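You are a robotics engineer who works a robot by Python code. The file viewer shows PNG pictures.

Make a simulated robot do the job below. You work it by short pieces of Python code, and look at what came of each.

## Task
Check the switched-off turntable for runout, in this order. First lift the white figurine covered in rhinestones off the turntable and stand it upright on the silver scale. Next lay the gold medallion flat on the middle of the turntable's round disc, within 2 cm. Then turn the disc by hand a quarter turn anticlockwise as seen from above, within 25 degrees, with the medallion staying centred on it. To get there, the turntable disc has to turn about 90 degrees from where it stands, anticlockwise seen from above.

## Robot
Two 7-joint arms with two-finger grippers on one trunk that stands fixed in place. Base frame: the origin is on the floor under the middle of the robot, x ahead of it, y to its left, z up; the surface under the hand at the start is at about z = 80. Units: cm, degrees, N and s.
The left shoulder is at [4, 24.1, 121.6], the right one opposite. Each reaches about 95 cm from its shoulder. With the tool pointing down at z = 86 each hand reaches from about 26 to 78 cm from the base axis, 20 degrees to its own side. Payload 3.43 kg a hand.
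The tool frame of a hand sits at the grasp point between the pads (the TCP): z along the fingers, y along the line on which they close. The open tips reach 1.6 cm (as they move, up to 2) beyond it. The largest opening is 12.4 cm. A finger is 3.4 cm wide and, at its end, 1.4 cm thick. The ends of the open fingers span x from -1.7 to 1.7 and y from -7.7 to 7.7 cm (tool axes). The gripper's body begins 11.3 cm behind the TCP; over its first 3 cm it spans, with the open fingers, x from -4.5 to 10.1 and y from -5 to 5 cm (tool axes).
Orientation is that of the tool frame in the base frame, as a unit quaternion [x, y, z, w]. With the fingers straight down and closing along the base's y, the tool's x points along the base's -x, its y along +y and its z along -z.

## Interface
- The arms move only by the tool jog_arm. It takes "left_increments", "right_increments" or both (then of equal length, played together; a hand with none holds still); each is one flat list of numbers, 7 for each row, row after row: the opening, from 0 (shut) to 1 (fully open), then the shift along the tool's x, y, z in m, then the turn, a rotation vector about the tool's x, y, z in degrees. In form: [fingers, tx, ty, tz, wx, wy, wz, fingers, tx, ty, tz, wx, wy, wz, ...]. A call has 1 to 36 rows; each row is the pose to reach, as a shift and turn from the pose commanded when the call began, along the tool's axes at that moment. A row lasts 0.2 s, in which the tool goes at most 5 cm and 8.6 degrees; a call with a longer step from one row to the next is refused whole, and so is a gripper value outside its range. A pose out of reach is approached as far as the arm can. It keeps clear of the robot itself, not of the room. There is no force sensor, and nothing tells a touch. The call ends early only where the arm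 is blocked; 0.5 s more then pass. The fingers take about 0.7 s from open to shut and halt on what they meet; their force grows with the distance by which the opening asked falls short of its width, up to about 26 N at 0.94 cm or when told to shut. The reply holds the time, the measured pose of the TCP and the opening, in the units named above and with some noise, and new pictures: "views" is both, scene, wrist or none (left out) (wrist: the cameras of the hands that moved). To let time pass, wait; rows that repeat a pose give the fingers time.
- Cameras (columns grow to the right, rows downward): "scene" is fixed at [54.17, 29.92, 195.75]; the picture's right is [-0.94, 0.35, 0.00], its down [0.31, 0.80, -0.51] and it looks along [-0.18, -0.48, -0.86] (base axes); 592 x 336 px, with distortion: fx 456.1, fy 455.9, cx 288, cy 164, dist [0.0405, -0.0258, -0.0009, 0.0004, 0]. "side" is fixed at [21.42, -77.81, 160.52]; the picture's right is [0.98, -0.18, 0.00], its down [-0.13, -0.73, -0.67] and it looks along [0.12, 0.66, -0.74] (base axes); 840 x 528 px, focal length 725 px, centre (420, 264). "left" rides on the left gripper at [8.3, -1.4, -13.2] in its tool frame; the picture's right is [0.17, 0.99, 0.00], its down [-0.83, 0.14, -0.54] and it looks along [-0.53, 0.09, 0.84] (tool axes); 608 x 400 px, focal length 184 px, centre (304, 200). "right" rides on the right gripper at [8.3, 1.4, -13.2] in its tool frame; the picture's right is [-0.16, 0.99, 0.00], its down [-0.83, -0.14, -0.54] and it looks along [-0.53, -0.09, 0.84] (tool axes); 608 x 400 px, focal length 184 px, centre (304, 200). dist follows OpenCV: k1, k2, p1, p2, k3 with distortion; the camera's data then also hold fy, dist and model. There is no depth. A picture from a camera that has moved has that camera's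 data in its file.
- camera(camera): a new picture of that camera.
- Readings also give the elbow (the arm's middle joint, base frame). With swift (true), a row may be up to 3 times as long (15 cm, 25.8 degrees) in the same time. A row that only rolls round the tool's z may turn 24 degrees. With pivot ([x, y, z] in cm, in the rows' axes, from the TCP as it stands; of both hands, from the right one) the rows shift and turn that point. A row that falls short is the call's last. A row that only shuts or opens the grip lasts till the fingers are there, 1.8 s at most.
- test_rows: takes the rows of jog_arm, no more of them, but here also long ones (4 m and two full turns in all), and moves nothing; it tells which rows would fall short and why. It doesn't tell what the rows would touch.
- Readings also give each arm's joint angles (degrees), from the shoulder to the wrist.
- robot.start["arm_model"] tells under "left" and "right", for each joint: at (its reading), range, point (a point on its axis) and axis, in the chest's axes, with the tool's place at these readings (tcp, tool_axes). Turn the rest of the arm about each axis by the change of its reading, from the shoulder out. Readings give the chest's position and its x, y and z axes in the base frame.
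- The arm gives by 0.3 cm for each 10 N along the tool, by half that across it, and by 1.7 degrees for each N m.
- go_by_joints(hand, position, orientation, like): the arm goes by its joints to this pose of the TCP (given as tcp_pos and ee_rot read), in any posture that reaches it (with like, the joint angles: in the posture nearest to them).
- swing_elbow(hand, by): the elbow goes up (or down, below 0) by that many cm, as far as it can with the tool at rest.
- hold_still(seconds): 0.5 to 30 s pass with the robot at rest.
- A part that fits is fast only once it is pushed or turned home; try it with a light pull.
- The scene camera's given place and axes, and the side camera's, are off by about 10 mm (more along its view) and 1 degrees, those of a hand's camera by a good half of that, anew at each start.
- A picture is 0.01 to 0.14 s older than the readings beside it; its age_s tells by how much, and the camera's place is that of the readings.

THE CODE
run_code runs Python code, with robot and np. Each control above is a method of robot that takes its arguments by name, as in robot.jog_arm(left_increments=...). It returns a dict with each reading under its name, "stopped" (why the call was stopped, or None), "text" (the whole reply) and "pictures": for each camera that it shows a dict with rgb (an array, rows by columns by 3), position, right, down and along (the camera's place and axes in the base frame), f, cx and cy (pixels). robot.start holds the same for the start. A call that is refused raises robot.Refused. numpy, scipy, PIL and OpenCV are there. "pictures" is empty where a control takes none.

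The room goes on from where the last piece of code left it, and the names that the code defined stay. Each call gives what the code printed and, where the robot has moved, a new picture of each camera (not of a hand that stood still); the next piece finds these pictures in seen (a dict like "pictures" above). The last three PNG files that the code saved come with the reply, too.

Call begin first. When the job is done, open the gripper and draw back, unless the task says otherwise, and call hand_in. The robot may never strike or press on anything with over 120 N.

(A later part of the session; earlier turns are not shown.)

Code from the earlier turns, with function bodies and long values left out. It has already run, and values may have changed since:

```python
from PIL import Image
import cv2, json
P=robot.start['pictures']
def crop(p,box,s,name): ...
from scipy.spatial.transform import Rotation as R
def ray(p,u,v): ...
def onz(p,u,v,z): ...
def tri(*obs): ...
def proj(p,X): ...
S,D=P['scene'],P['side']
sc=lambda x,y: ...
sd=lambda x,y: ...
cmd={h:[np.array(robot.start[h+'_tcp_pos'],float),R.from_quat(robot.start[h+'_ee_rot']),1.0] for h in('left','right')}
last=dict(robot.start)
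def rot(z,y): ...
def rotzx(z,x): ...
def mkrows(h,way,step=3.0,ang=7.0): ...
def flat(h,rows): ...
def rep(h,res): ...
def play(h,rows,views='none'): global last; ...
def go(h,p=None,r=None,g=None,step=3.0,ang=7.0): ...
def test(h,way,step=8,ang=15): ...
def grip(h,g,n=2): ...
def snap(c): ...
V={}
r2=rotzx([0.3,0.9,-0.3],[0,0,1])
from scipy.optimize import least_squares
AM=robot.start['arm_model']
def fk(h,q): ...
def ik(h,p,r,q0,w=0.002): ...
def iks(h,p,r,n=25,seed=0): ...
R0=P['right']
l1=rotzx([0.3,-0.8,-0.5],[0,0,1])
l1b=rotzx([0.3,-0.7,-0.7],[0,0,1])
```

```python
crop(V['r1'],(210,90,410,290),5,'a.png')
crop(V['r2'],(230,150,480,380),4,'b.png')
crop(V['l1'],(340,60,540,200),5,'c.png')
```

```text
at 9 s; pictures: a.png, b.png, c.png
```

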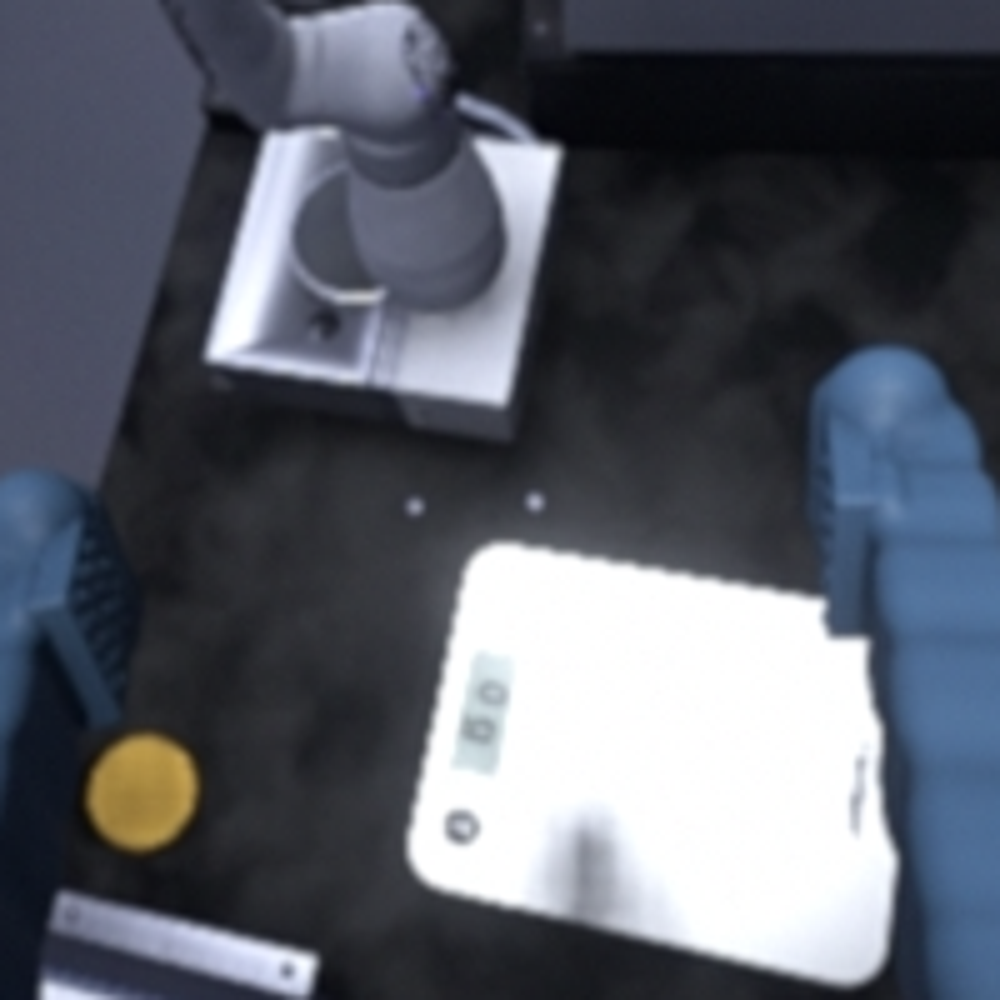

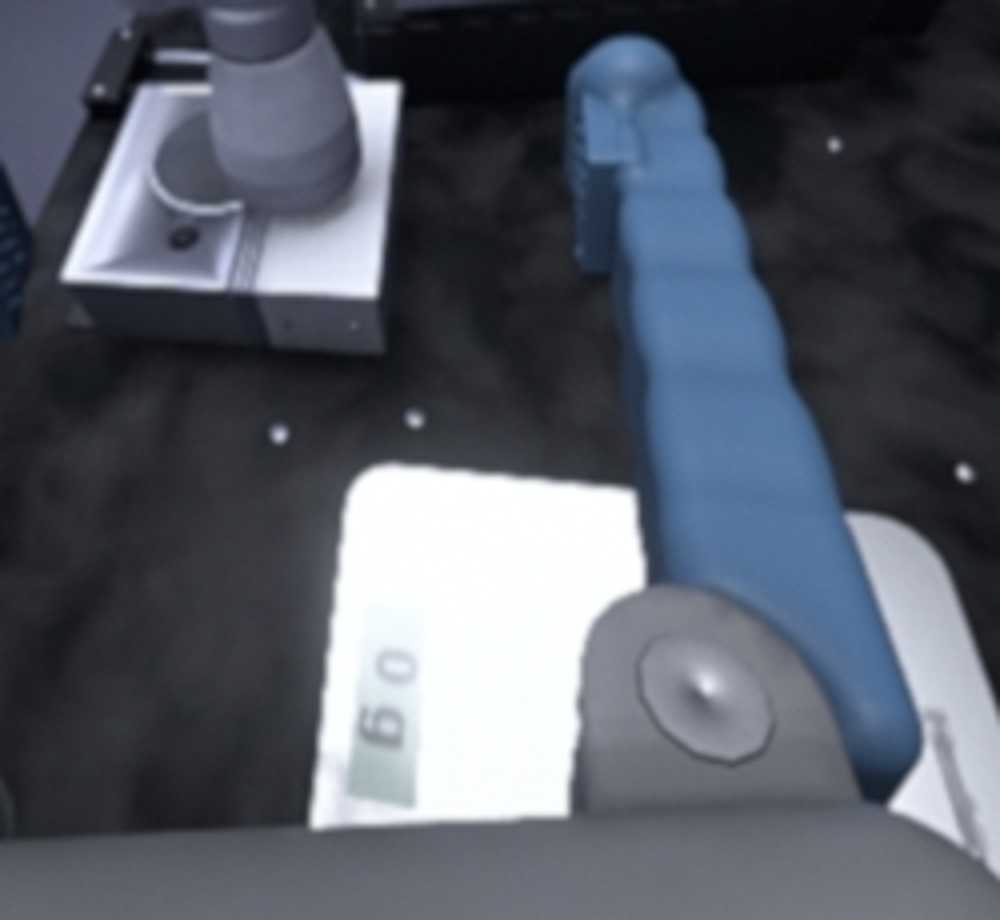

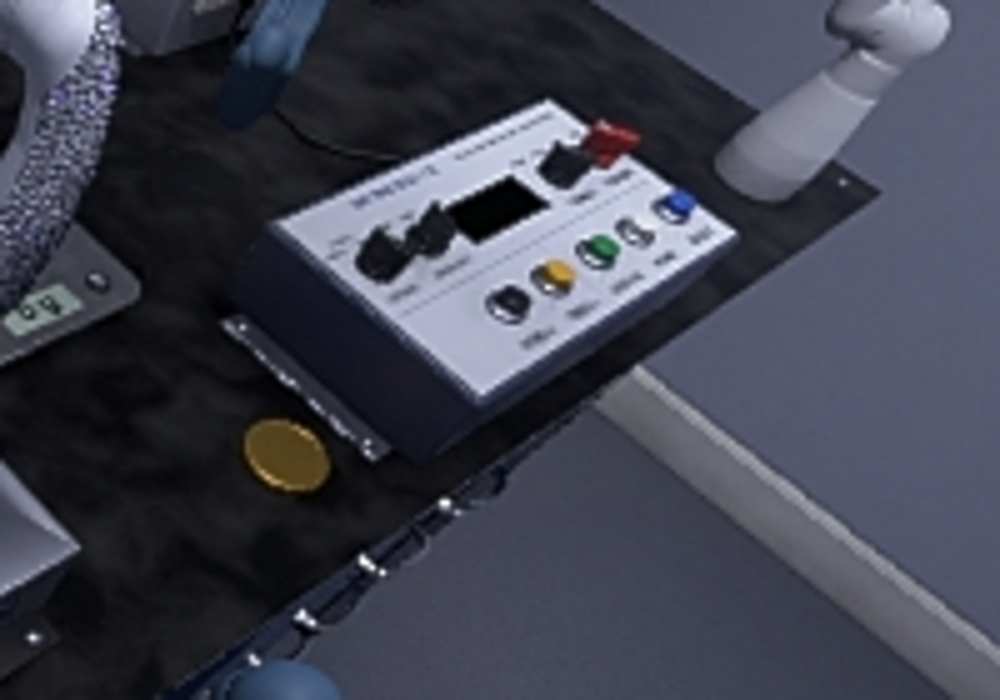

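```python
V['S']=S;V['D']=D;V['r0']=P['right'];V['l0']=P['left']
camof=lambda k:{'S':'S','s':'S','D':'D','d':'D','r':'r','l':'l'}[k[0]]
def T(k,x0,y0,s): return lambda x,y:(k,x0+x/s,y0+y/s)
sc=T('S',150,130,5);sd=T('D',400,30,4);l0=T('l0',0,50,5);l1c=T('l1',200,0,4);l1d=T('l1',340,60,5);r1c=T('r1',210,90,5);r2c=T('r2',230,150,4);r2a=T('r2',200,0,4)
OBS={
'A':[sc(724,562),sd(178,843),r2c(62,279),l1c(623,678),r1c(205,359)],
'B':[sc(680,830),sd(286,604),r2c(138,83),l1c(445,780),l0(329,417)],
'C':[sc(366,778),sd(680,688),r2c(402,82),l1c(301,593),r1c(563,148),l0(306,675)],
'Dd':[sd(598,945),r2c(380,297),r1c(506,405)],
'Db':[sd(581,1044),r2c(384,353),r1c(513,441)],
'sc1':[sc(741,633),sd(157,899),l1c(587,749),l0(112,175)],
'sc2':[sc(709,828),l1c(467,823),l0(409,341)],
'cb1':[sd(230,494),l1c(352,973),l0(677,442),r2c(126,35)],
'cb2':[sd(185,583),l1c(444,913),l0(521,350),r2c(99,90),sc(774,942)],
'med':[sc(778,240),('D',393.5,381.5),r1c(142,792),l1d(287,455)],
'T':[sc(489,214),('D',521.5,401.5),r1c(462,827),l1d(97,281),('r0',371.5,50)],
'b1':[sd(421,1110),r1c(414,506),r2c(279,434)],
'b2':[('D',551.5,312),r1c(535,502),r2c(415,419)],
'b3':[sc(264,44),('D',637.5,523.5),('r1',364.5,317.5),('r0',319.5,131.5)],
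'b4':[sc(28,431),('D',722.5,261),r2c(834,145),l1c(323,380),('r0',484,151)],
'b5':[('D',712.5,356),r2c(964,473)],
'cs1':[sc(637,122),r1c(288,970),l1d(240,325)],
'cs2':[sc(830,149),r1c(72,915),l1d(370,447)],
}
CAL={c:np.zeros(6) for c in 'SDrl'}
def fix(p,c,cal=None):
    x=(cal or CAL)[c];B=np.column_stack([p['right'],p['down'],p['along']])
    u,_,vt=np.linalg.svd(B);B=u@vt
    B2=B@R.from_rotvec(np.radians(x[3:])).as_matrix()
    q=dict(p);q['position']=np.array(p['position'])+B@x[:3];q['right'],q['down'],q['along']=B2.T
    return q
def BA(verbose=True):
    global CAL,PTS
    names=list(OBS)
    X0=np.array([tri(*[(fix(V[k],camof(k)),u,v) for k,u,v in OBS[n]])[0] for n in names])
    sig={'S':[.6,.6,1,.6,.6,.6],'D':[.6,.6,1,.6,.6,.6],'r':[.35]*3+[.4]*3,'l':[.35]*3+[.4]*3}
    def f(x):
        cal={c:x[6*i:6*i+6] for i,c in enumerate('SDrl')};X=x[24:].reshape(-1,3)
        C={k:fix(V[k],camof(k),cal) for k in {o[0] for n in names for o in OBS[n]}}
        r=[]
        for n,Xi in zip(names,X):
            for k,u,v in OBS[n]: r+=list((proj(C[k],Xi)-[u,v])/0.5)
        for c in 'SDrl': r+=list(cal[c]/sig[c])
        return np.array(r)
    s=least_squares(f,np.r_[np.concatenate([CAL[c] for c in 'SDrl']),X0.ravel()],loss='soft_l1',f_scale=2)
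    CAL={c:s.x[6*i:6*i+6] for i,c in enumerate('SDrl')};PTS=dict(zip(names,s.x[24:].reshape(-1,3)))
    print(CAL);i=0
    for n in names:
        m=len(OBS[n]);
        if verbose: print(n,PTS[n],(np.linalg.norm(s.fun[i:i+2*m].reshape(-1,2),axis=1)*.5))
        i+=2*m
BA()
F=lambda k:fix(V[k],camof(k))
def TR(*o): return tri(*[(F(k),u,v) for k,u,v in o])
def OZ(o,z): return onz(F(o[0]),o[1],o[2],z)
```

```text
{'S': array([-0.07,  0.44, -0.61,  0.26,  0.43, -1.51]), 'D': array([-0.43, -0.05, -0.34, -0.28, -0.41, -0.29]), 'r': array([-0.02, -0.05, -0.29, -0.32,  0.15, -1.02]), 'l': array([-0.16, -0.54,  0.36,  0.7 ,  0.  ,  0.  ])}
A [36.43 -8.2  86.33] [0.48 0.06 0.45 0.41 0.72]
B [43.13  3.87 86.17] [0.18 0.83 0.93 0.93 0.26]
C [56.63 -3.5  86.15] [0.42 0.9  0.95 0.54 0.51 0.48]
Dd [ 49.62 -15.91  86.74] [0.76 1.34 0.21]
Db [ 49.62 -15.94  81.55] [0.2  0.54 0.35]
sc1 [36.16 -6.06 81.16] [0.45 0.16 0.12 0.12]
sc2 [41.14  2.94 80.99] [0.14 0.18 0.21]
cb1 [43.24 14.85 82.53] [0.25 0.59 0.24 0.35]
cb2 [40.22  9.48 82.7 ] [0.39 0.77 0.55 0.36 0.22]
med [ 26.11 -27.13  81.61] [0.24 0.47 0.44 0.43]
T [ 41.26 -33.54  82.79] [0.42 0.34 0.17 1.13 0.74]
b1 [ 43.51 -17.28  80.77] [0.28 0.36 0.62]
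b2 [ 49.61 -19.32  80.98] [0.25 0.41 0.55]
b3 [ 50.19 -50.07  81.38] [1.08 0.25 0.42 1.07]
b4 [ 67.86 -22.1   92.18] [ 6.4  16.62 18.95 24.74  3.66]
b5 [ 68.28 -30.3   81.26] [0.18 0.22]
cs1 [ 31.21 -37.24  81.77] [0.28 0.3  0.84]
cs2 [ 20.94 -31.75  81.3 ] [0.71 0.42 0.46]
at 9 s; pictures: none, as the robot has not moved
```

```python
for k in['S','l1','r0','r1']:print(k,proj(F(k),PTS['b5']))
print(OBS['b4'])
OBS['b4']=[('D',722.5,261),r2c(834,145)]
OBS['b5']+=[sc(28,431)]
BA()
```

```text
S [156.99 213.01]
l1 [283.6   94.29]
r0 [416.26 152.08]
r1 [405.2  206.61]
[('S', 155.6, 216.2), ('D', 722.5, 261), ('r2', 438.5, 186.25), ('l1', 280.75, 95.0), ('r0', 484, 151)]
{'S': array([ 0.48, -0.16, -0.48, -0.14,  0.28, -0.99]), 'D': array([-0.33,  0.09, -1.23, -0.25, -0.52,  0.16]), 'r': array([-0.12,  0.13, -0.06, -0.12,  0.31, -0.99]), 'l': array([-0.24, -0.76,  0.63,  0.14, -0.05,  0.33])}
A [36.43 -8.02 86.02] [0.37 0.08 0.37 0.23 0.6 ]
B [43.19  4.02 85.96] [0.26 0.59 0.94 0.78 0.13]
C [56.69 -3.49 85.93] [0.49 0.21 0.73 0.52 0.33 0.34]
Dd [ 49.69 -15.85  86.4 ] [0.28 0.64 0.29]
Db [ 49.73 -15.74  80.98] [0.19 0.04 0.4 ]
sc1 [36.17 -5.83 80.8 ] [0.25 0.14 0.17 0.18]
sc2 [41.22  3.1  80.71] [0.22 0.03 0.15]
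cb1 [43.34 15.01 82.41] [0.32 0.52 0.17 0.49]
cb2 [40.3   9.67 82.52] [0.3  0.68 0.47 0.38 0.43]
med [ 25.92 -26.94  81.  ] [0.05 0.16 0.06 0.28]
T [ 41.23 -33.51  82.15] [0.16 0.24 0.26 0.57 0.32]
b1 [ 43.53 -17.09  80.23] [0.04 0.18 0.17]
b2 [ 49.72 -19.11  80.29] [0.15 0.27 0.08]
b3 [ 50.24 -50.29  80.54] [0.1  0.2  0.66 0.19]
b4 [ 77.83 -14.39  80.29] [0.17 0.26]
b5 [ 68.9  -30.16  80.1 ] [0.13 0.19 0.22]
cs1 [ 30.99 -37.25  80.91] [0.32 0.21 0.77]
cs2 [ 20.69 -31.66  80.51] [0.62 0.36 0.44]
at 9 s; pictures: none, as the robot has not moved
```

```python
neck,e=TR(sd(543,595),r2a(386,632),l1c(464,483));print('neck',neck,e)
def width(o1,o2,X):
    p=F(o1[0]);a,d1=ray(p,*o1[1:]);_,d2=ray(p,*o2[1:]);return np.linalg.norm(X-a)*np.arccos(d1@d2)
print(width(sd(473,590),sd(612,603),neck),width(r2a(333,640),r2a(440,628),neck),width(l1c(421,480),l1c(507,490),neck))
b,e=TR(sd(521,735),r2a(405,745),l1c(442,575),sc(488,650));print('belly',b,e,width(sd(421,730),sd(621,740),b))
print('shoulder',TR(sd(545,490),r2a(365,545),l1c(478,415)))
print('shoulder-out',TR(sd(425,505),r2a(245,565),l1c(545,455)))
print('elbow',TR(sd(450,325),r2a(180,355),l1c(620,270)))
print('elbow2',TR(sd(565,345),r2a(290,360),l1c(565,235)))
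print('tip',TR(sd(668,115),r2a(345,45),l1c(452,40),sc(392,520)))
print('disc',TR(sd(405,728),l1c(469,648),sc(568,678)))
def overlay(k,pts,box,s,name,p=None):
    p=p or F(k);im=Image.fromarray(np.asarray(p['rgb']).astype(np.uint8)).crop(box);im=np.array(im.resize((im.width*s,im.height*s),Image.BICUBIC))
    for X in pts:
        u,v=(proj(p,X)-box[:2])*s
        cv2.circle(im,(int(u),int(v)),1,(255,0,0),-1)
    Image.fromarray(im).save(name)
def circ(c,r,n=36): return [np.array(c)+r*np.array([np.cos(t),np.sin(t),0]) for t in np.linspace(0,2*np.pi,n,endpoint=False)]
pp=circ(neck,2.2)+circ([neck[0],neck[1],87],3.2)
overlay('D',pp,(400,30,620,310),4,'a.png');overlay('l1',pp,(250,50,380,220),6,'b.png');overlay('r2',pp,(230,90,360,250),6,'c.png')
```

```text
neck [49.12 -7.29 95.14] [0.05 0.03 0.03]
4.732286798036574 4.494872208340117 4.520245457196845
belly [49.09 -7.08 88.31] [0.11 0.23 0.23 0.3 ] 7.1405587180355345
shoulder (array([49.04, -6.86, 99.21]), array([0.2 , 0.19, 0.1 ]))
shoulder-out (array([44.97, -6.28, 99.22]), array([0.24, 0.44, 0.44]))
elbow (array([ 44.97,  -7.14, 106.83]), array([0.08, 0.09, 0.17]))
elbow2 (array([ 47.92,  -8.71, 106.54]), array([0.3 , 0.24, 0.07]))
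tip (array([ 52.06,  -4.84, 111.99]), array([0.13, 0.13, 0.13, 0.19]))
disc (array([45.76, -4.55, 86.76]), array([0.11, 0.09, 0.18]))
at 9 s; pictures: a.png, b.png, c.png
```

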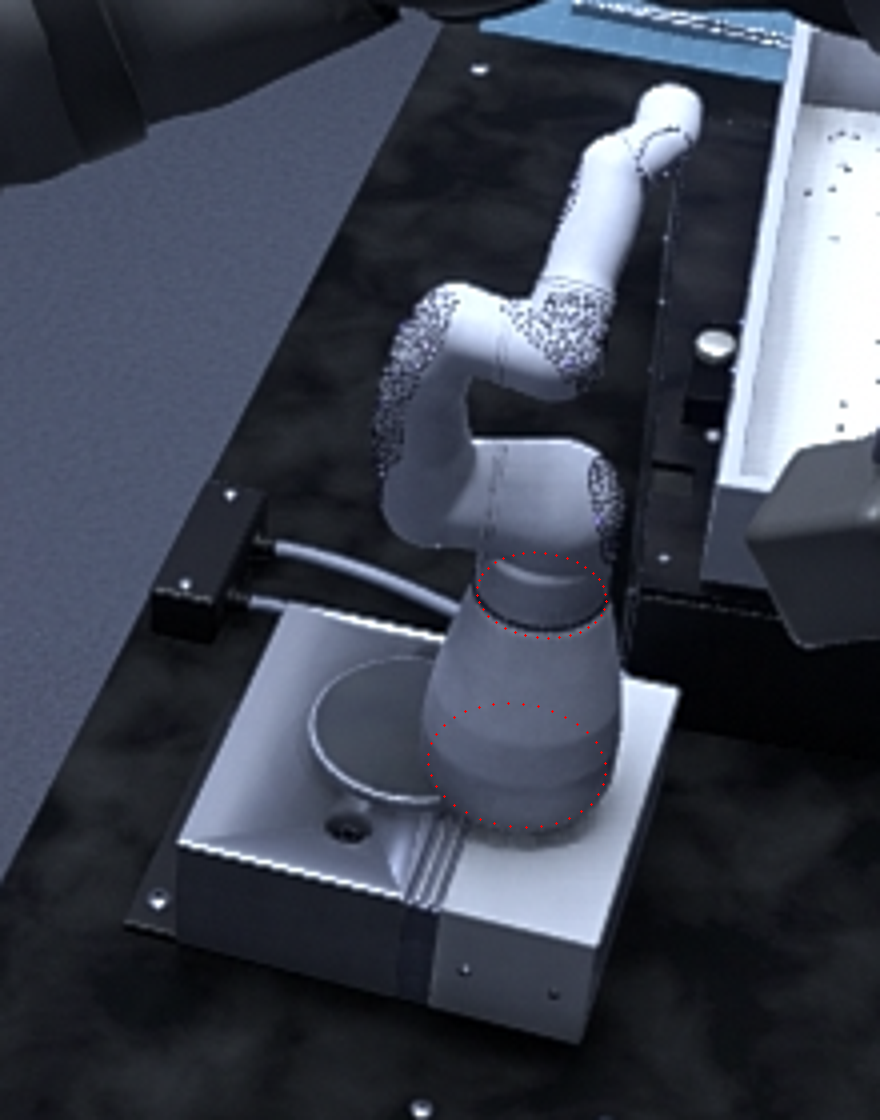

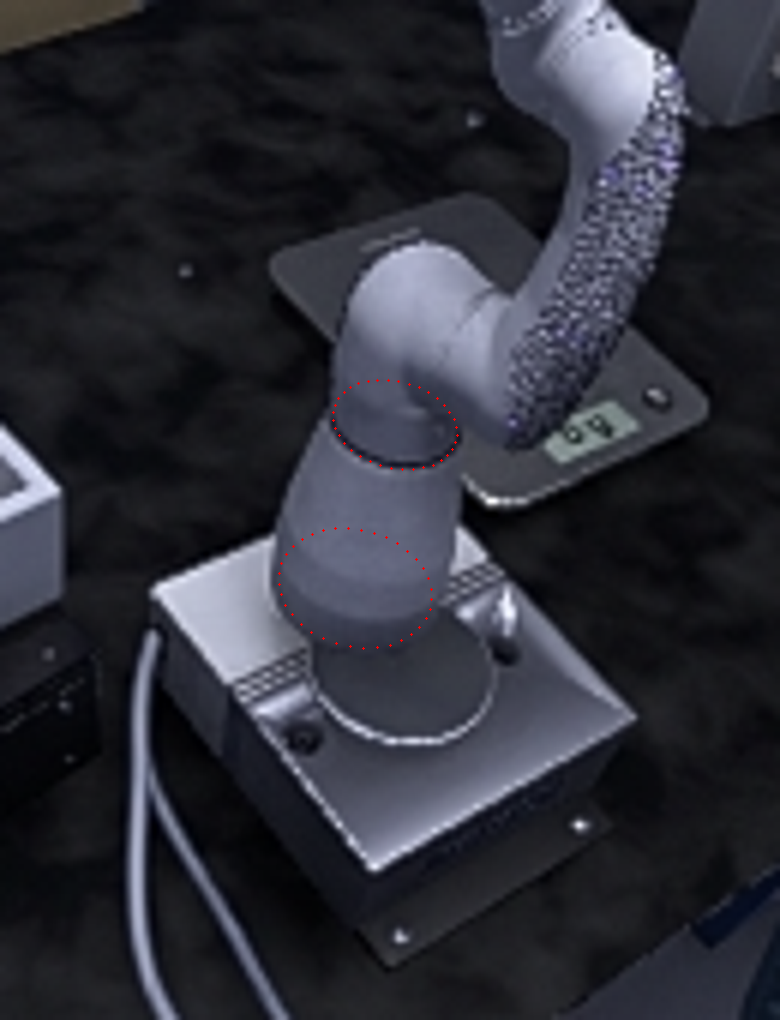

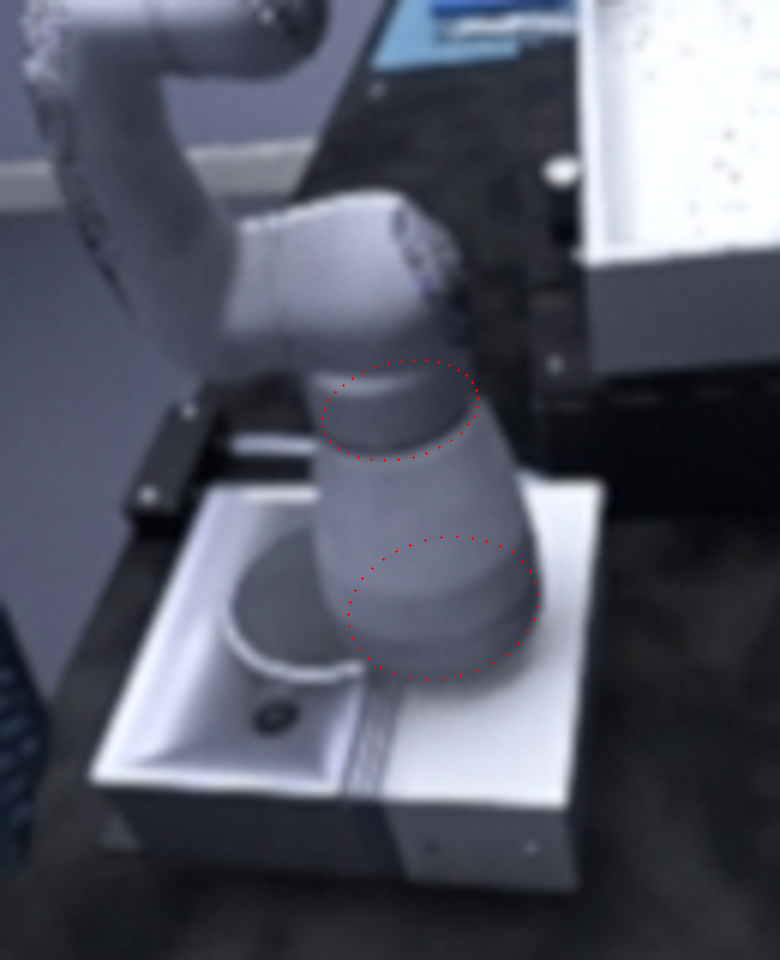

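```python
ua=PTS['B']-PTS['A'];va=PTS['C']-PTS['B'];print(ua/np.linalg.norm(ua),va/np.linalg.norm(va),np.linalg.norm(ua),np.linalg.norm(va))
U=np.array([0.49,0.872,0]);Vv=np.array([0.872,-0.49,0]);Z=np.array([0,0,1.])
# scale corners
for o in[('D',533,315),('D',693,357),('D',678,469),('D',498,416)]:print('scale',OZ(o,82.0))
def tool(yaw,tilt):
    a,t=np.radians(yaw),np.radians(tilt)
    return rotzx([np.cos(a)*np.cos(t),np.sin(a)*np.cos(t),-np.sin(t)],[np.cos(a)*np.sin(t),np.sin(a)*np.sin(t),np.cos(t)])
print('pre');iks('left',np.array([49.1,-7.2,97.5])-Vv*12+Z*3,tool(-29,15),n=12)
print('grasp');iks('left',[49.1,-7.2,97.5],tool(-29,15),n=12)
print('place');iks('left',[53,-33,93],tool(-50,15),n=12)
test('left',[([40,8,104],tool(-45,15),None),(np.array([49.1,-7.2,97.5])-Vv*12+Z*3,tool(-29,15),None),([49.1,-7.2,97.5],None,None),([49.1,-7.2,102.5],None,None),([53,-33,102],tool(-50,15),None),([53,-33,93],None,None)])
```

```text
[ 0.49  0.87 -0.  ] [ 0.87 -0.49 -0.  ] 13.813636299326618 15.449929552970696
scale [ 46.47 -20.41  82.  ]
scale [ 65.18 -30.97  82.  ]
scale [ 56.8  -45.49  82.  ]
scale [ 37.83 -34.89  82.  ]
pre
grasp
15 [ 54.  26. -90. 129. 137.  88.  52.] elb [ 32.  37. 101.] wr [ 28.   4. 104.]
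15 [  73.   23. -109.  129.   14.  -95.  -55.] elb [ 37.  36. 111.] wr [ 28.   4. 104.]
15 [  31.   22.  -67.  129.    4.  -79. -104.] elb [23. 35. 92.] wr [ 28.   4. 104.]
15 [ 42.  25. -79. 129.   6. -83. -90.] elb [28. 37. 96.] wr [ 28.   4. 104.]
15 [  22.   18.  -59.  129.    3.  -75. -115.] elb [19. 33. 89.] wr [ 28.   4. 104.]
15 [  15.   13.  -53.  129.    3.  -72. -126.] elb [15. 30. 87.] wr [ 28.   4. 104.]
15 [ 35.  23. -71. 129.   5. -80. -99.] elb [25. 36. 93.] wr [ 28.   4. 104.]
place
19 [ 57.  -4. -90.  84.   1. -47. -94.] elb [ 34.  18. 102.] wr [ 38. -15.  99.]
18 [  52.   -5.  -84.   84.    2.  -46. -103.] elb [33. 18. 99.] wr [ 38. -15.  99.]
17 [  43.   -6.  -75.   84.    3.  -44. -118.] elb [29. 17. 96.] wr [ 38. -15.  99.]
17 [  43.   -6.  -74.   84.    3.  -44. -119.] elb [29. 17. 96.] wr [ 38. -15.  99.]
15 [  38.   -8.  -68.   84.    5.  -43. -129.] elb [27. 16. 94.] wr [ 38. -15.  99.]
9 [  69.   -6. -104.   84.  155.   51.   80.] elb [ 38.  17. 108.] wr [ 38. -15.  99.]
9 [  87.  -14. -125.   84.    4.  -56.  -43.] elb [ 39.  13. 118.] wr [ 38. -15.  99.]
6 [ 51.  -5. -83.  84. 158.  46.  52.] elb [32. 18. 99.] wr [ 38. -15.  99.]
13 left hand would fall short: row 1, 2, 3, 4, 5, 6, 7, 8, 9, 10, 11, 12, 13 (row 1: the arm would meet the robot's body; short by 1.9 cm and 5.0 degrees; no clear posture reaches the last pose from here; it does with the tool turned by [-6.0, -9.0, 10.0] degrees about the base axes)
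at 9 s; pictures: scene, side
```

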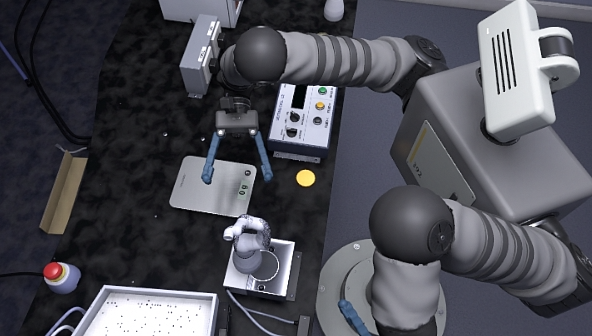

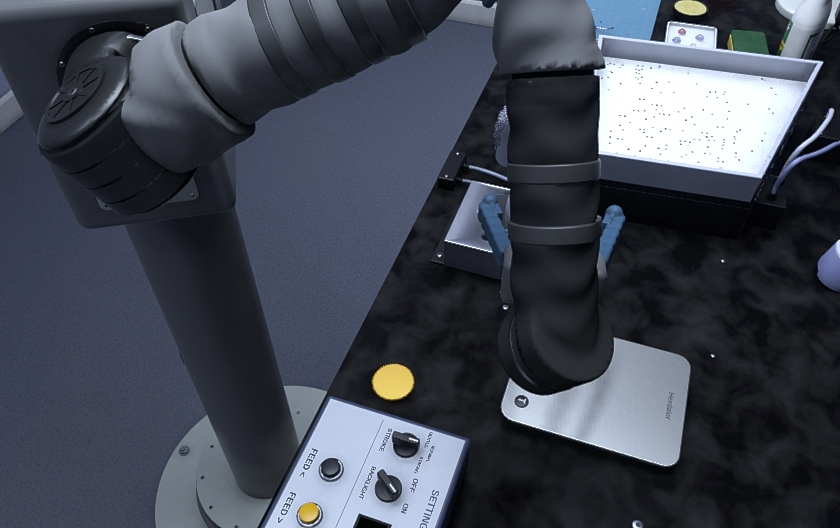

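```python
FG=np.array([49.1,-7.2,94.3])
print('pre');iks('right',FG-15*tool(60,25).apply([0,0,1]),tool(60,25),n=14)
print('grasp');iks('right',FG,tool(60,25),n=14)
print('place');iks('right',[52,-33,89.6],tool(35,25),n=14)
print('medal');iks('right',[26,-27,82],tool(60,90),n=14)
print('disc');iks('right',[45.8,-4.5,88],tool(60,90),n=14)
for t in(25,35,45):
    test('right',[(FG-15*tool(60,t).apply([0,0,1]),tool(60,t),None),(FG,None,None),(FG+[0,0,4],None,None),([52,-33,98],tool(50,t),None),([52,-33,89.6],None,None)])
```

```text
pre
8 [  -4.   36.   13.  136. -121.   87.  -56.] elb [  5. -46.  92.] wr [ 31. -38. 111.]
8 [  -7.   47.    9.  136. -112.   71.  -49.] elb [  4. -51.  97.] wr [ 31. -38. 111.]
8 [  -2.   28.   16.  136. -128.   97.  -61.] elb [  6. -42.  90.] wr [ 31. -38. 111.]
8 [ 29.  87. -49. 136. 116. -19. 143.] elb [  8. -61. 119.] wr [ 31. -38. 111.]
8 [ 45.  88. -65. 136. -71.  18. -47.] elb [  8. -61. 119.] wr [ 31. -38. 111.]
8 [  6.  85. -25. 136. -77.  22. -44.] elb [  7. -61. 118.] wr [ 31. -38. 111.]
8 [ 18.  87. -38. 136. -75.  20. -45.] elb [  8. -61. 118.] wr [ 31. -38. 111.]
8 [ 11.  86. -30. 136. -76.  21. -45.] elb [  7. -61. 118.] wr [ 31. -38. 111.]
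8 [ 24.  87. -44. 136. -74.  19. -46.] elb [  8. -61. 119.] wr [ 31. -38. 111.]
8 [ 60.  88. -81. 136. -70.  17. -48.] elb [  8. -61. 120.] wr [ 31. -38. 111.]
grasp
19 [   6.   18.   -7.  125. -144.   86.  -58.] elb [ 11. -35.  87.] wr [ 38. -26. 105.]
19 [  11.   34.  -20.  125. -133.   66.  -42.] elb [ 13. -44.  92.] wr [ 38. -26. 105.]
19 [  31.   55.  -50.  125. -125.   37.  -16.] elb [ 17. -53. 103.] wr [ 38. -26. 105.]
19 [  23.   50.  -39.  125. -126.   44.  -24.] elb [ 16. -51.  99.] wr [ 38. -26. 105.]
19 [  52.   61.  -76.  125. -130.   23.    4.] elb [ 21. -55. 109.] wr [ 38. -26. 105.]
19 [  55.   61.  -80.  125. -133.   21.    8.] elb [ 21. -55. 110.] wr [ 38. -26. 105.]
19 [  61.   61.  -87.  125. -137.   18.   15.] elb [ 22. -55. 112.] wr [ 38. -26. 105.]
19 [  76.   61. -105.  125.   25.  -13. -128.] elb [ 24. -55. 116.] wr [ 38. -26. 105.]
19 [  92.   57. -123.  125.  -21.  -13.  -77.] elb [ 26. -53. 120.] wr [ 38. -26. 105.]
16 [   6.   13.   -4.  125. -148.   92.  -63.] elb [ 11. -32.  86.] wr [ 38. -26. 105.]
place
28 [  18.   83.  -52.  116. -120.   -1.    9.] elb [  8. -60. 116.] wr [ 34. -46. 100.]
28 [  -6.   22.   22.  116. -133.   79.  -66.] elb [  3. -39.  88.] wr [ 34. -46. 100.]
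28 [ 10.  82. -42. 116. -61.   1. -53.] elb [  8. -60. 115.] wr [ 34. -46. 100.]
28 [ 55.  84. -91. 116. -92.  -6. -14.] elb [  9. -60. 118.] wr [ 34. -46. 100.]
28 [  14.   83.  -47.  116.    5.    1. -118.] elb [  8. -60. 115.] wr [ 34. -46. 100.]
28 [  8.  82. -40. 116. -71.   2. -43.] elb [  7. -60. 115.] wr [ 34. -46. 100.]
28 [ 10.  82. -42. 116. -64.   1. -49.] elb [  8. -60. 115.] wr [ 34. -46. 100.]
28 [ 13.  82. -45. 116. -24.   1. -89.] elb [  8. -60. 115.] wr [ 34. -46. 100.]
28 [ 29.  84. -63. 116. -99.  -3. -11.] elb [  9. -60. 116.] wr [ 34. -46. 100.]
28 [  -5.   19.   24.  115. -136.   83.  -69.] elb [  4. -38.  87.] wr [ 34. -46. 100.]
medal
disc
38 [  94.   23. -109.  106.  113.  -86. -132.] elb [ 39. -36. 123.] wr [ 46.  -5. 112.]
38 [  87.   24. -101.  106. -125.   95.   -6.] elb [ 39. -36. 119.] wr [ 46.  -4. 113.]
38 [  64.   23.  -74.  106.  113. -126. -118.] elb [ 36. -36. 107.] wr [ 46.  -5. 112.]
13 [ 114.   11. -134.  106.  -88.   56.    5.] elb [ 38. -29. 134.] wr [ 46.  -5. 113.]
10 [  50.   17.  -56.  106.  121. -154. -105.] elb [ 33. -32. 100.] wr [ 46.  -4. 112.]
8 [  64.   23.  -74.  106. -156.  126.  -27.] elb [ 36. -36. 107.] wr [ 46.  -4. 112.]
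0 [  60.   22.  -69.  106. -164.  133.  -34.] elb [ 35. -35. 105.] wr [ 46.  -4. 112.]
0 [ 49.  16. -55. 106. 164. 159. -61.] elb [ 32. -32.  99.] wr [ 46.  -4. 112.]
10 right hand would fall short: row 2, 3, 4, 5 (row 2: the arm would meet the robot's body; short by 1.1 cm and 0.0 degrees; another posture of the arm reaches the last pose)
11 right hand would fall short: row 3, 4, 5, 6, 7 (row 3: the arm would meet the robot's body; short by 6.5 cm and 0.0 degrees; another posture of the arm reaches the last pose)
11 right hand would fall short: row 2, 3, 4, 5, 6, 7 (row 2: the arm would meet the robot's body; short by 3.2 cm and 14.0 degrees; another posture of the arm reaches the last pose)
at 9 s; pictures: scene, side
```

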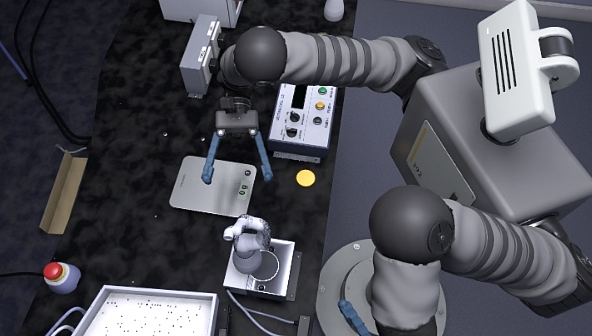

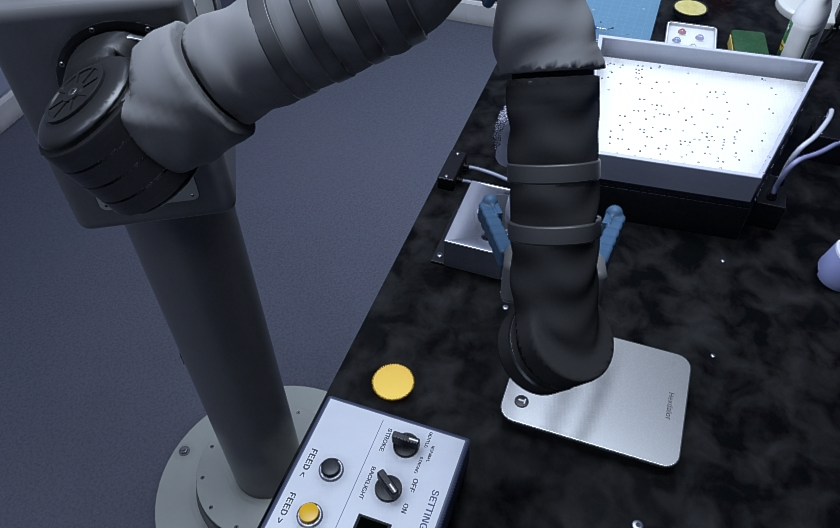

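```python
V['s2']=V['s2']
m1=OZ(('s2',164,19.4),80);m2=OZ(('s2',235,28),80);print(m1,m2)
print('stand',OZ(('s2',150+190/5,485/5),80),OZ(('s2',150+262/5,492/5),80))
print('stand top',TR(('s2',150+148/5,330/5),('r0',253,188)),TR(('s2',150+247/5,71/5),('r0',160,190)))
for z in(80,95,100,105,110,115):print(z,proj(F('r0'),[m1[0],m1[1],z]),proj(F('r0'),[m2[0],m2[1],z]))
print('fig2',OZ(('s2',334,14),80))
q0=np.array(last['right_joint angles'])
pA=np.array([50,-38,118.]);rA=tool(60,25)
qa,e=ik('right',pA,rA,q0);print(qa,e)
for qb0 in([60,70,-90,125,-100,20,-20],[76,61,-105,125,25,-13,-128],[60,70,-90,125,80,-20,150]):
    qb,e=ik('right',pA,rA,np.array(qb0,float));print(qb,e)
    for t in np.linspace(0,1,9):
        p,r,pts=fk('right',qa+(qb-qa)*t);print('   ',p.round(0),pts[3].round(0),pts[5].round(0))
```

```text
[  50.15 -105.1    80.  ] [ 27.38 -92.72  80.  ]
stand [ 50.6  -67.87  80.  ] [ 46.4 -65.8  80. ]
stand top (array([ 50.49, -68.78,  93.39]), array([0., 0.])) (array([ 39.78, -84.7 ,  96.31]), array([0.1, 0.1]))
80 [179.63 215.69] [140.57 139.33]
95 [148.69 248.8 ] [ 84.7  158.94]
100 [134.68 263.79] [ 56.56 168.82]
105 [117.91 281.74] [ 20.17 181.6 ]
110 [ 97.46 303.6 ] [-28.71 198.76]
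115 [ 72.01 330.84] [-97.84 223.02]
fig2 [ -8.75 -87.66  80.  ]
[ 136.32    5.96  124.43  102.73  -48.52 -133.99   84.73] 0.00048478207141584715
[ 81.19  91.28 -70.45 102.73 -54.24  69.18 -78.06] 0.0016332212297209127
    [ 50. -38. 118.] [ 30. -30. 146.] [ 39. -57. 128.]
    [ 42. -65. 113.] [ 31. -38. 143.] [ 24. -68. 130.]
    [ 18. -85. 118.] [ 30. -44. 139.] [ 10. -70. 136.]
    [ -8. -88. 138.] [ 28. -49. 135.] [  1. -66. 145.]
    [-16. -72. 165.] [ 25. -53. 132.] [  2. -59. 155.]
    [  2. -51. 183.] [ 22. -56. 128.] [ 11. -53. 160.]
    [ 32. -37. 176.] [ 17. -58. 126.] [ 25. -50. 157.]
    [ 52. -34. 149.] [ 12. -60. 123.] [ 36. -52. 146.]
    [ 50. -38. 118.] [  6. -61. 122.] [ 39. -57. 128.]
[ 170.    108.54 -137.17  121.99  137.07  -83.88 -172.  ] 10.095147447540214
    [ 50. -38. 118.] [ 30. -30. 146.] [ 39. -57. 128.]
    [ 40. -68. 128.] [ 25. -39. 147.] [ 16. -68. 134.]
    [ 11. -84. 140.] [ 20. -46. 147.] [ -6. -66. 140.]
    [-16. -78. 155.] [ 15. -51. 145.] [-19. -55. 146.]
    [-20. -61. 172.] [ 10. -55. 141.] [-19. -45. 153.]
    [ -0. -51. 179.] [  7. -58. 136.] [-10. -41. 159.]
    [ 27. -51. 168.] [  5. -60. 129.] [  5. -44. 158.]
    [ 43. -48. 143.] [  5. -61. 121.] [ 20. -50. 149.]
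    [ 44. -36. 119.] [  5. -60. 112.] [ 30. -52. 131.]
[ 81.01  91.28 -70.27 102.71 163.84 -69.19 139.98] 0.0016704634317125685
    [ 50. -38. 118.] [ 30. -30. 146.] [ 39. -57. 128.]
    [ 47. -65. 121.] [ 31. -38. 143.] [ 24. -68. 130.]
    [ 30. -84. 133.] [ 30. -44. 139.] [ 10. -70. 136.]
    [ 15. -85. 154.] [ 28. -49. 135.] [  2. -66. 145.]
    [ 16. -71. 172.] [ 25. -53. 132.] [  2. -59. 155.]
    [ 32. -53. 173.] [ 22. -56. 128.] [ 11. -53. 160.]
    [ 48. -41. 158.] [ 17. -58. 126.] [ 25. -50. 157.]
    [ 53. -37. 136.] [ 12. -60. 123.] [ 36. -52. 146.]
    [ 50. -38. 118.] [  6. -61. 122.] [ 39. -57. 128.]
at 9 s; pictures: none, as the robot has not moved
```

```python
pA=np.array([50,-38,120.])
t=test('right',[(pA,rA,None)])
def gbj(h,p,r,like=None):
    global last
    kw=dict(hand=h,position=list(map(float,p)),orientation=list(map(float,r.as_quat())))
    if like is not None: kw['like']=list(map(float,like))
    res=robot.go_by_joints(**kw);last=res
    cmd[h][0]=np.array(p,float);cmd[h][1]=r;rep(h,res)
    if res['stopped']: print(res['text'])
    return res
if 'every row' in t['text']:
    go('right',pA,rA)
    qb,e=ik('right',pA,rA,np.array([70,85,-75,105,-54,69,-78.]));print(qb,e)
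    gbj('right',pA,rA,qb)
```

```text
4 every row is in reach
right t 10.9 pos [50.08, -38.05, 120.14] err [ 0.08 -0.05  0.14] rerr [0.28 0.17 0.01] open 12.38 J [139.3, 6.2, 124.8, 101.7, -51.0, -132.8, 87.0] elb [28.61, -30.52, 147.71] stopped None
[ 79.44  90.58 -65.41 101.99 -56.08  71.59 -75.85] 0.0001376400175651688
Traceback (most recent call last):
  File "code17", line 15, in <module>
    gbj('right',pA,rA,qb)
    ~~~^^^^^^^^^^^^^^^^^^
  File "code17", line 8, in gbj
    res=robot.go_by_joints(**kw);last=res
Refused: it found no way there; nothing moved
at 11 s; pictures: scene, right, side
```

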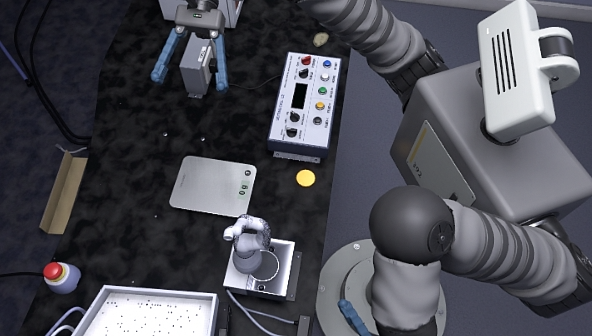

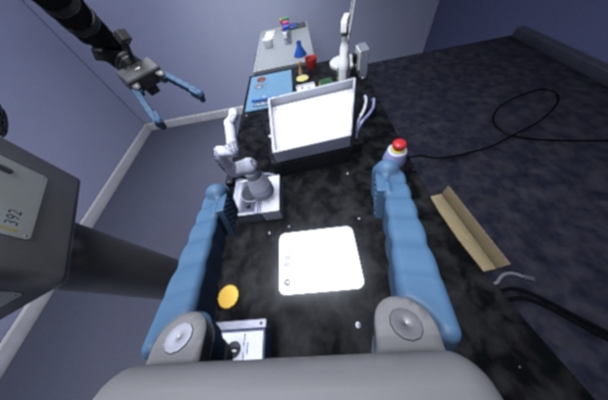

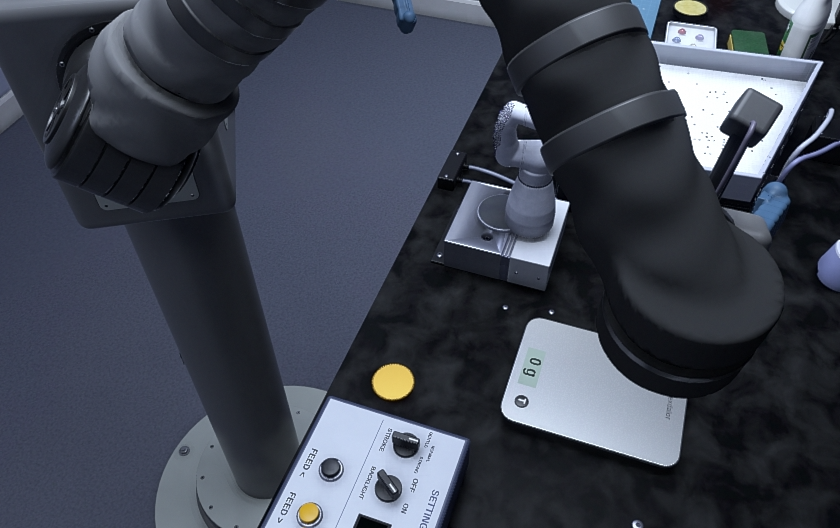

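```python
def ik3(h,p,r,q0,q3):
    rg=np.array(AM[h]['range'])
    def f(q):
        pp,rr,_=fk(h,q)
        return np.r_[pp-p,(rr*r.inv()).as_rotvec()*30,0.002*(q-q0),(q[2]-q3)]
    s=least_squares(f,np.clip(q0,rg[:,0]+1,rg[:,1]-1),bounds=(rg[:,0],rg[:,1]))
    return s.x,np.linalg.norm(s.fun[:6])
q=np.array(last['right_joint angles'])
pB=np.array([68,-50,134.]);rB=tool(25,20)
test('right',[(pB,rB,None)])
for t in np.linspace(0,1,6):
    rr=rA*R.from_rotvec((rA.inv()*rB).as_rotvec()*t);q,e=ik('right',pA+(pB-pA)*t,rr,q)
print(q,e)
QS=[]
for q3 in np.arange(q[2],-100,-15):
    q,e=ik3('right',pB,rB,q,q3);pts=fk('right',q)[2];QS.append(q);print(q.round(0),round(e,2),pts[3].round(0),pts[5].round(0))
```

```text
4 every row is in reach
[ 135.89    6.86  118.74   73.73  -42.57 -100.88  111.54] 0.00016599088333335476
[ 136.    7.  119.   74.  -43. -101.  112.] 0.0 [ 30. -31. 146.] [ 47. -60. 142.]
[ 126.    3.  104.   74.  -20. -116.  124.] 0.0 [ 34. -29. 142.] [ 47. -60. 142.]
[ 115.    2.   89.   74.    5. -131.  140.] 0.0 [ 37. -28. 137.] [ 47. -60. 142.]
[ 104.    3.   74.   74.   31. -143.  159.] 0.0 [ 39. -29. 131.] [ 47. -60. 142.]
[  95.    8.   59.   72.   52. -145.  172.] 1.24 [ 40. -32. 126.] [ 48. -60. 142.]
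[  87.   17.   44.   64.   64. -134.  172.] 4.11 [ 38. -37. 122.] [ 50. -61. 142.]
[  83.   27.   29.   57.   79. -123.  172.] 5.39 [ 36. -42. 120.] [ 51. -63. 142.]
[  77.   37.   14.   58.   94. -112.  172.] 5.59 [ 33. -47. 118.] [ 51. -64. 141.]
[ 72.  47.  -2.  64. 107. -98. 172.] 4.98 [ 29. -51. 117.] [ 49. -63. 140.]
[ 71.  57. -17.  68. 115. -86. 172.] 3.9 [ 25. -54. 118.] [ 48. -63. 140.]
[ 77.  63. -31.  70. 121. -78. 172.] 2.79 [ 22. -56. 120.] [ 48. -62. 141.]
[ 85.  67. -46.  71. 125. -72. 172.] 1.79 [ 20. -57. 122.] [ 48. -61. 141.]
[ 95.  70. -61.  72. 128. -67. 172.] 0.92 [ 19. -58. 124.] [ 47. -61. 142.]
[106.  71. -76.  73. 131. -63. 172.] 0.11 [ 18. -58. 126.] [ 47. -60. 142.]
[117.  72. -91.  74. 135. -59. 169.] 0.0 [ 17. -58. 128.] [ 47. -60. 142.]
at 11 s; pictures: scene, side
```

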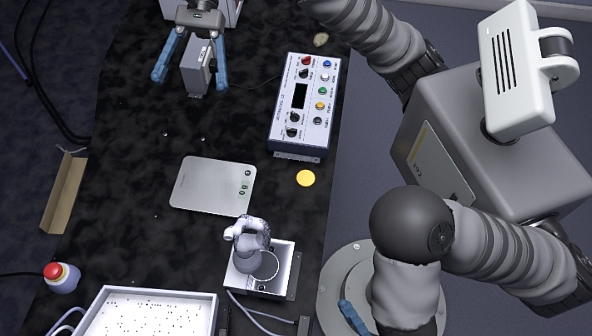

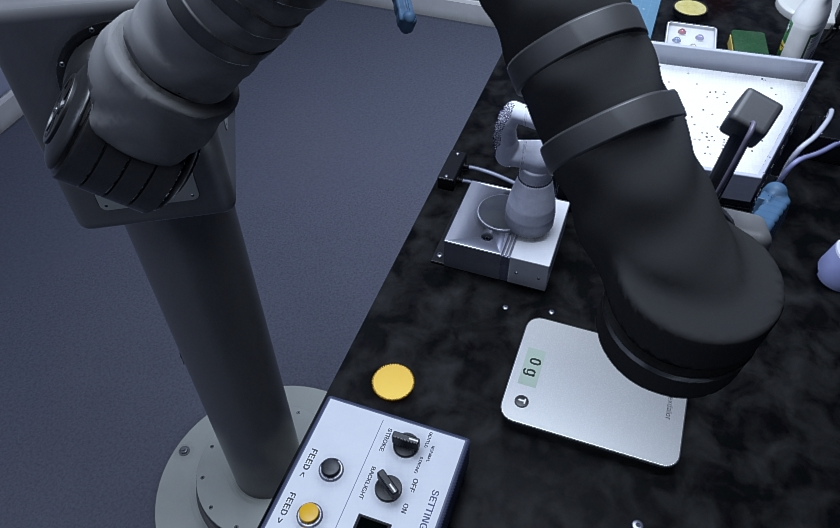

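```python
W=[QS[0],[126,3,104,74,-50,-55,70],[104,3,74,74,-55,-20,40],[85,20,35,74,-60,15,10],[68,45,-10,80,-65,45,-20],[65,68,-45,88,-65,60,-45],[70,78,-70,100,-65,55,-60]]
W=[np.array(w,float) for w in W]
for a,b in zip(W[:-1],W[1:]):
    for t in(0.5,1):
        p,r,pts=fk('right',a+(b-a)*t);print(t,p.round(0),'z',r.apply([0,0,1]),'x',r.apply([1,0,0]),pts[3].round(0),pts[5].round(0))
```

```text
0.5 [ 69. -60. 133.] z [ 0.92 -0.01 -0.39] x [0.36 0.39 0.85] [ 32. -30. 144.] [ 47. -60. 142.]
1 [ 67. -70. 134.] z [ 0.84 -0.42 -0.36] x [0.55 0.59 0.6 ] [ 34. -29. 142.] [ 47. -60. 142.]
0.5 [ 61. -80. 136.] z [ 0.59 -0.78 -0.23] x [0.81 0.57 0.15] [ 37. -29. 137.] [ 46. -61. 142.]
1 [ 56. -82. 144.] z [ 0.35 -0.93  0.08] x [ 0.9   0.31 -0.3 ] [ 39. -29. 131.] [ 47. -60. 142.]
0.5 [ 47. -82. 158.] z [ 0.09 -0.84  0.54] x [ 0.8  -0.26 -0.54] [ 39. -34. 126.] [ 45. -61. 145.]
1 [ 47. -70. 168.] z [ 0.08 -0.43  0.9 ] x [ 0.49 -0.77 -0.41] [ 38. -38. 121.] [ 45. -59. 146.]
0.5 [ 53. -52. 170.] z [0.27 0.15 0.95] x [ 0.16 -0.98  0.11] [ 34. -44. 117.] [ 47. -56. 146.]
1 [ 64. -37. 154.] z [0.54 0.62 0.57] x [ 0.15 -0.74  0.66] [ 30. -50. 114.] [ 51. -52. 140.]
0.5 [ 66. -32. 140.] z [0.62 0.77 0.18] x [ 0.22 -0.39  0.89] [ 25. -54. 115.] [ 51. -51. 136.]
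1 [ 64. -33. 123.] z [ 0.58  0.78 -0.23] x [ 0.4  -0.03  0.92] [ 19. -57. 117.] [ 50. -52. 128.]
0.5 [ 62. -32. 115.] z [ 0.53  0.75 -0.39] x [0.4  0.18 0.9 ] [ 17. -58. 118.] [ 49. -51. 124.]
1 [ 58. -33. 107.] z [ 0.46  0.72 -0.52] x [0.4  0.36 0.85] [ 14. -59. 119.] [ 46. -50. 119.]
at 11 s; pictures: none, as the robot has not moved
```

```python
go('right',pB,rB)
for w in W[1:-1]:
    p,r,_=fk('right',w);res=gbj('right',p,r,w)
    if res['stopped'] or np.abs(np.array(res['right_joint angles'])-w).max()>40: break
```

```text
right t 13.2 pos [68.09, -49.94, 133.94] err [ 0.09  0.06 -0.06] rerr [-0.02  0.27  0.12] open 12.38 J [135.3, 6.7, 118.3, 73.3, -42.0, -101.3, 112.2] elb [30.47, -31.42, 145.97] stopped None
right t 14.9 pos [67.36, -70.14, 133.65] err [-0.05 -0.1  -0.06] rerr [ 0.05 -0.14  0.34] open 12.38 J [124.9, 2.8, 102.5, 74.1, -48.2, -56.6, 71.0] elb [34.17, -29.01, 141.94] stopped None
right t 17.4 pos [55.85, -82.45, 144.1] err [-0.01 -0.01  0.1 ] rerr [ 0.16 -0.06  0.03] open 12.38 J [132.9, 5.4, 115.1, 74.1, -126.1, 17.4, 50.3] elb [31.7, -30.34, 145.27] stopped None
at 17 s; pictures: scene, right, side
```

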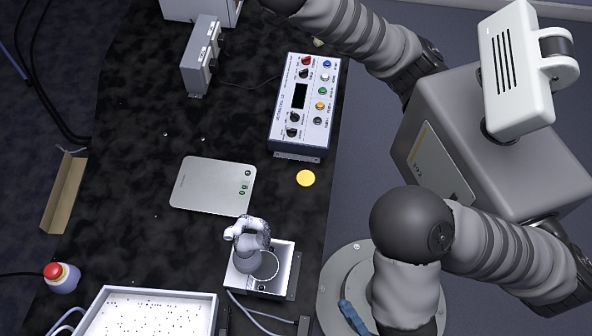

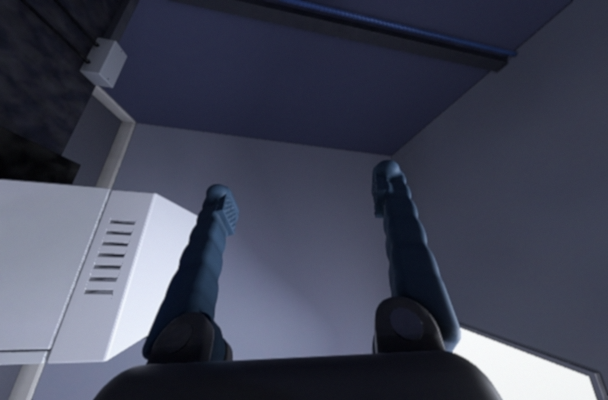

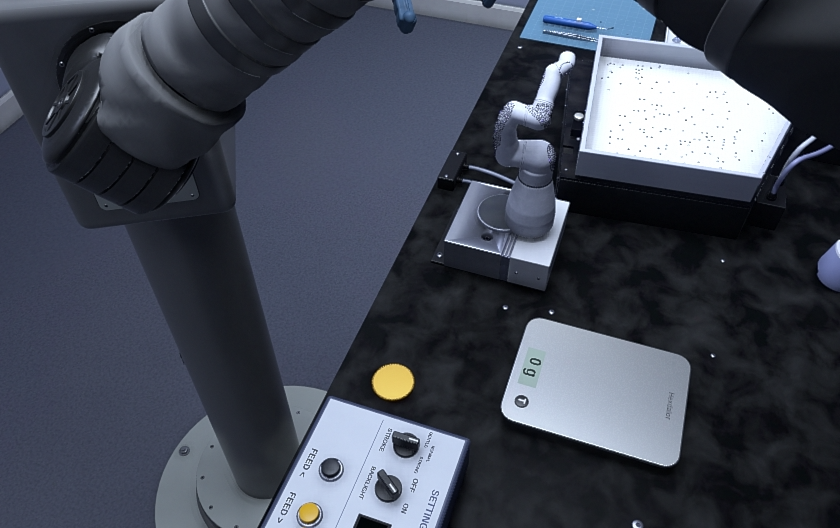

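```python
V['r3']=seen['right']
print(TR(('r3',155,193),('r0',50,363)),TR(('r3',107,361),('r0',0,230)))
for o in[('r3',155,193),('r3',107,361),('r3',108,188),('r3',0,180)]:
    a,d=ray(F('r3'),*o[1:]);print(a,d)
for z in(100,110,120,130):print(z,proj(F('r3'),[m1[0],m1[1],z]),proj(F('r3'),[m2[0],m2[1],z]))
print(last['text'])
```

```text
(array([  50.33, -102.29,  120.14]), array([0.22, 0.22])) (array([ 31.49, -88.06, 117.72]), array([4.12, 4.12]))
[ 59.01 -67.23 141.62] [-0.21 -0.84 -0.51]
[ 59.01 -67.23 141.62] [-0.7  -0.53 -0.49]
[ 59.01 -67.23 141.62] [-0.19 -0.76 -0.62]
[ 59.01 -67.23 141.62] [-0.16 -0.62 -0.77]
100 [ 37.63 179.32] [-46.75 355.56]
110 [102.89 185.07] [ 40.7  353.14]
120 [162.72 190.33] [119.01 350.98]
130 [217.78 195.18] [189.56 349.04]
time: 17.4
left_tcp_pos: [41.95, 17.89, 107.92]
left_ee_rot: [0.713, -0.495, 0.407, 0.285]
left_opening: 12.39
left_joint angles: [133.9, -17.7, 138.8, 133.4, -46.7, -122.9, 56.9]
left_elbow: [31.25, 14.97, 144.6]
right_tcp_pos: [55.85, -82.45, 144.1]
right_ee_rot: [0.642, 0.22, 0.02, 0.734]
right_opening: 12.38
right_joint angles: [132.9, 5.4, 115.1, 74.1, -126.1, 17.4, 50.3]
right_elbow: [31.7, -30.34, 145.27]
chest position: [0.05, -0.17, 121.5]
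chest axes: [[1.0, 0.0, -0.0001], [0.0, 1.0, 0.0], [0.0001, 0.0, 1.0]]
at 17 s; pictures: none, as the robot has not moved
```

```python
for w in W[3:-1]:
    p,r,_=fk('right',w);res=gbj('right',p,r,w)
    if res['stopped'] or np.abs(np.array(res['right_joint angles'])-w).max()>45: break
```

```text
right t 19.4 pos [47.33, -69.68, 168.17] err [-0.06  0.14  0.11] rerr [0.12 0.3  0.06] open 12.38 J [131.4, 2.3, 104.9, 74.4, -151.9, 78.0, -12.1] elb [31.93, -28.67, 145.14] stopped None
at 19 s; pictures: scene, right, side
```

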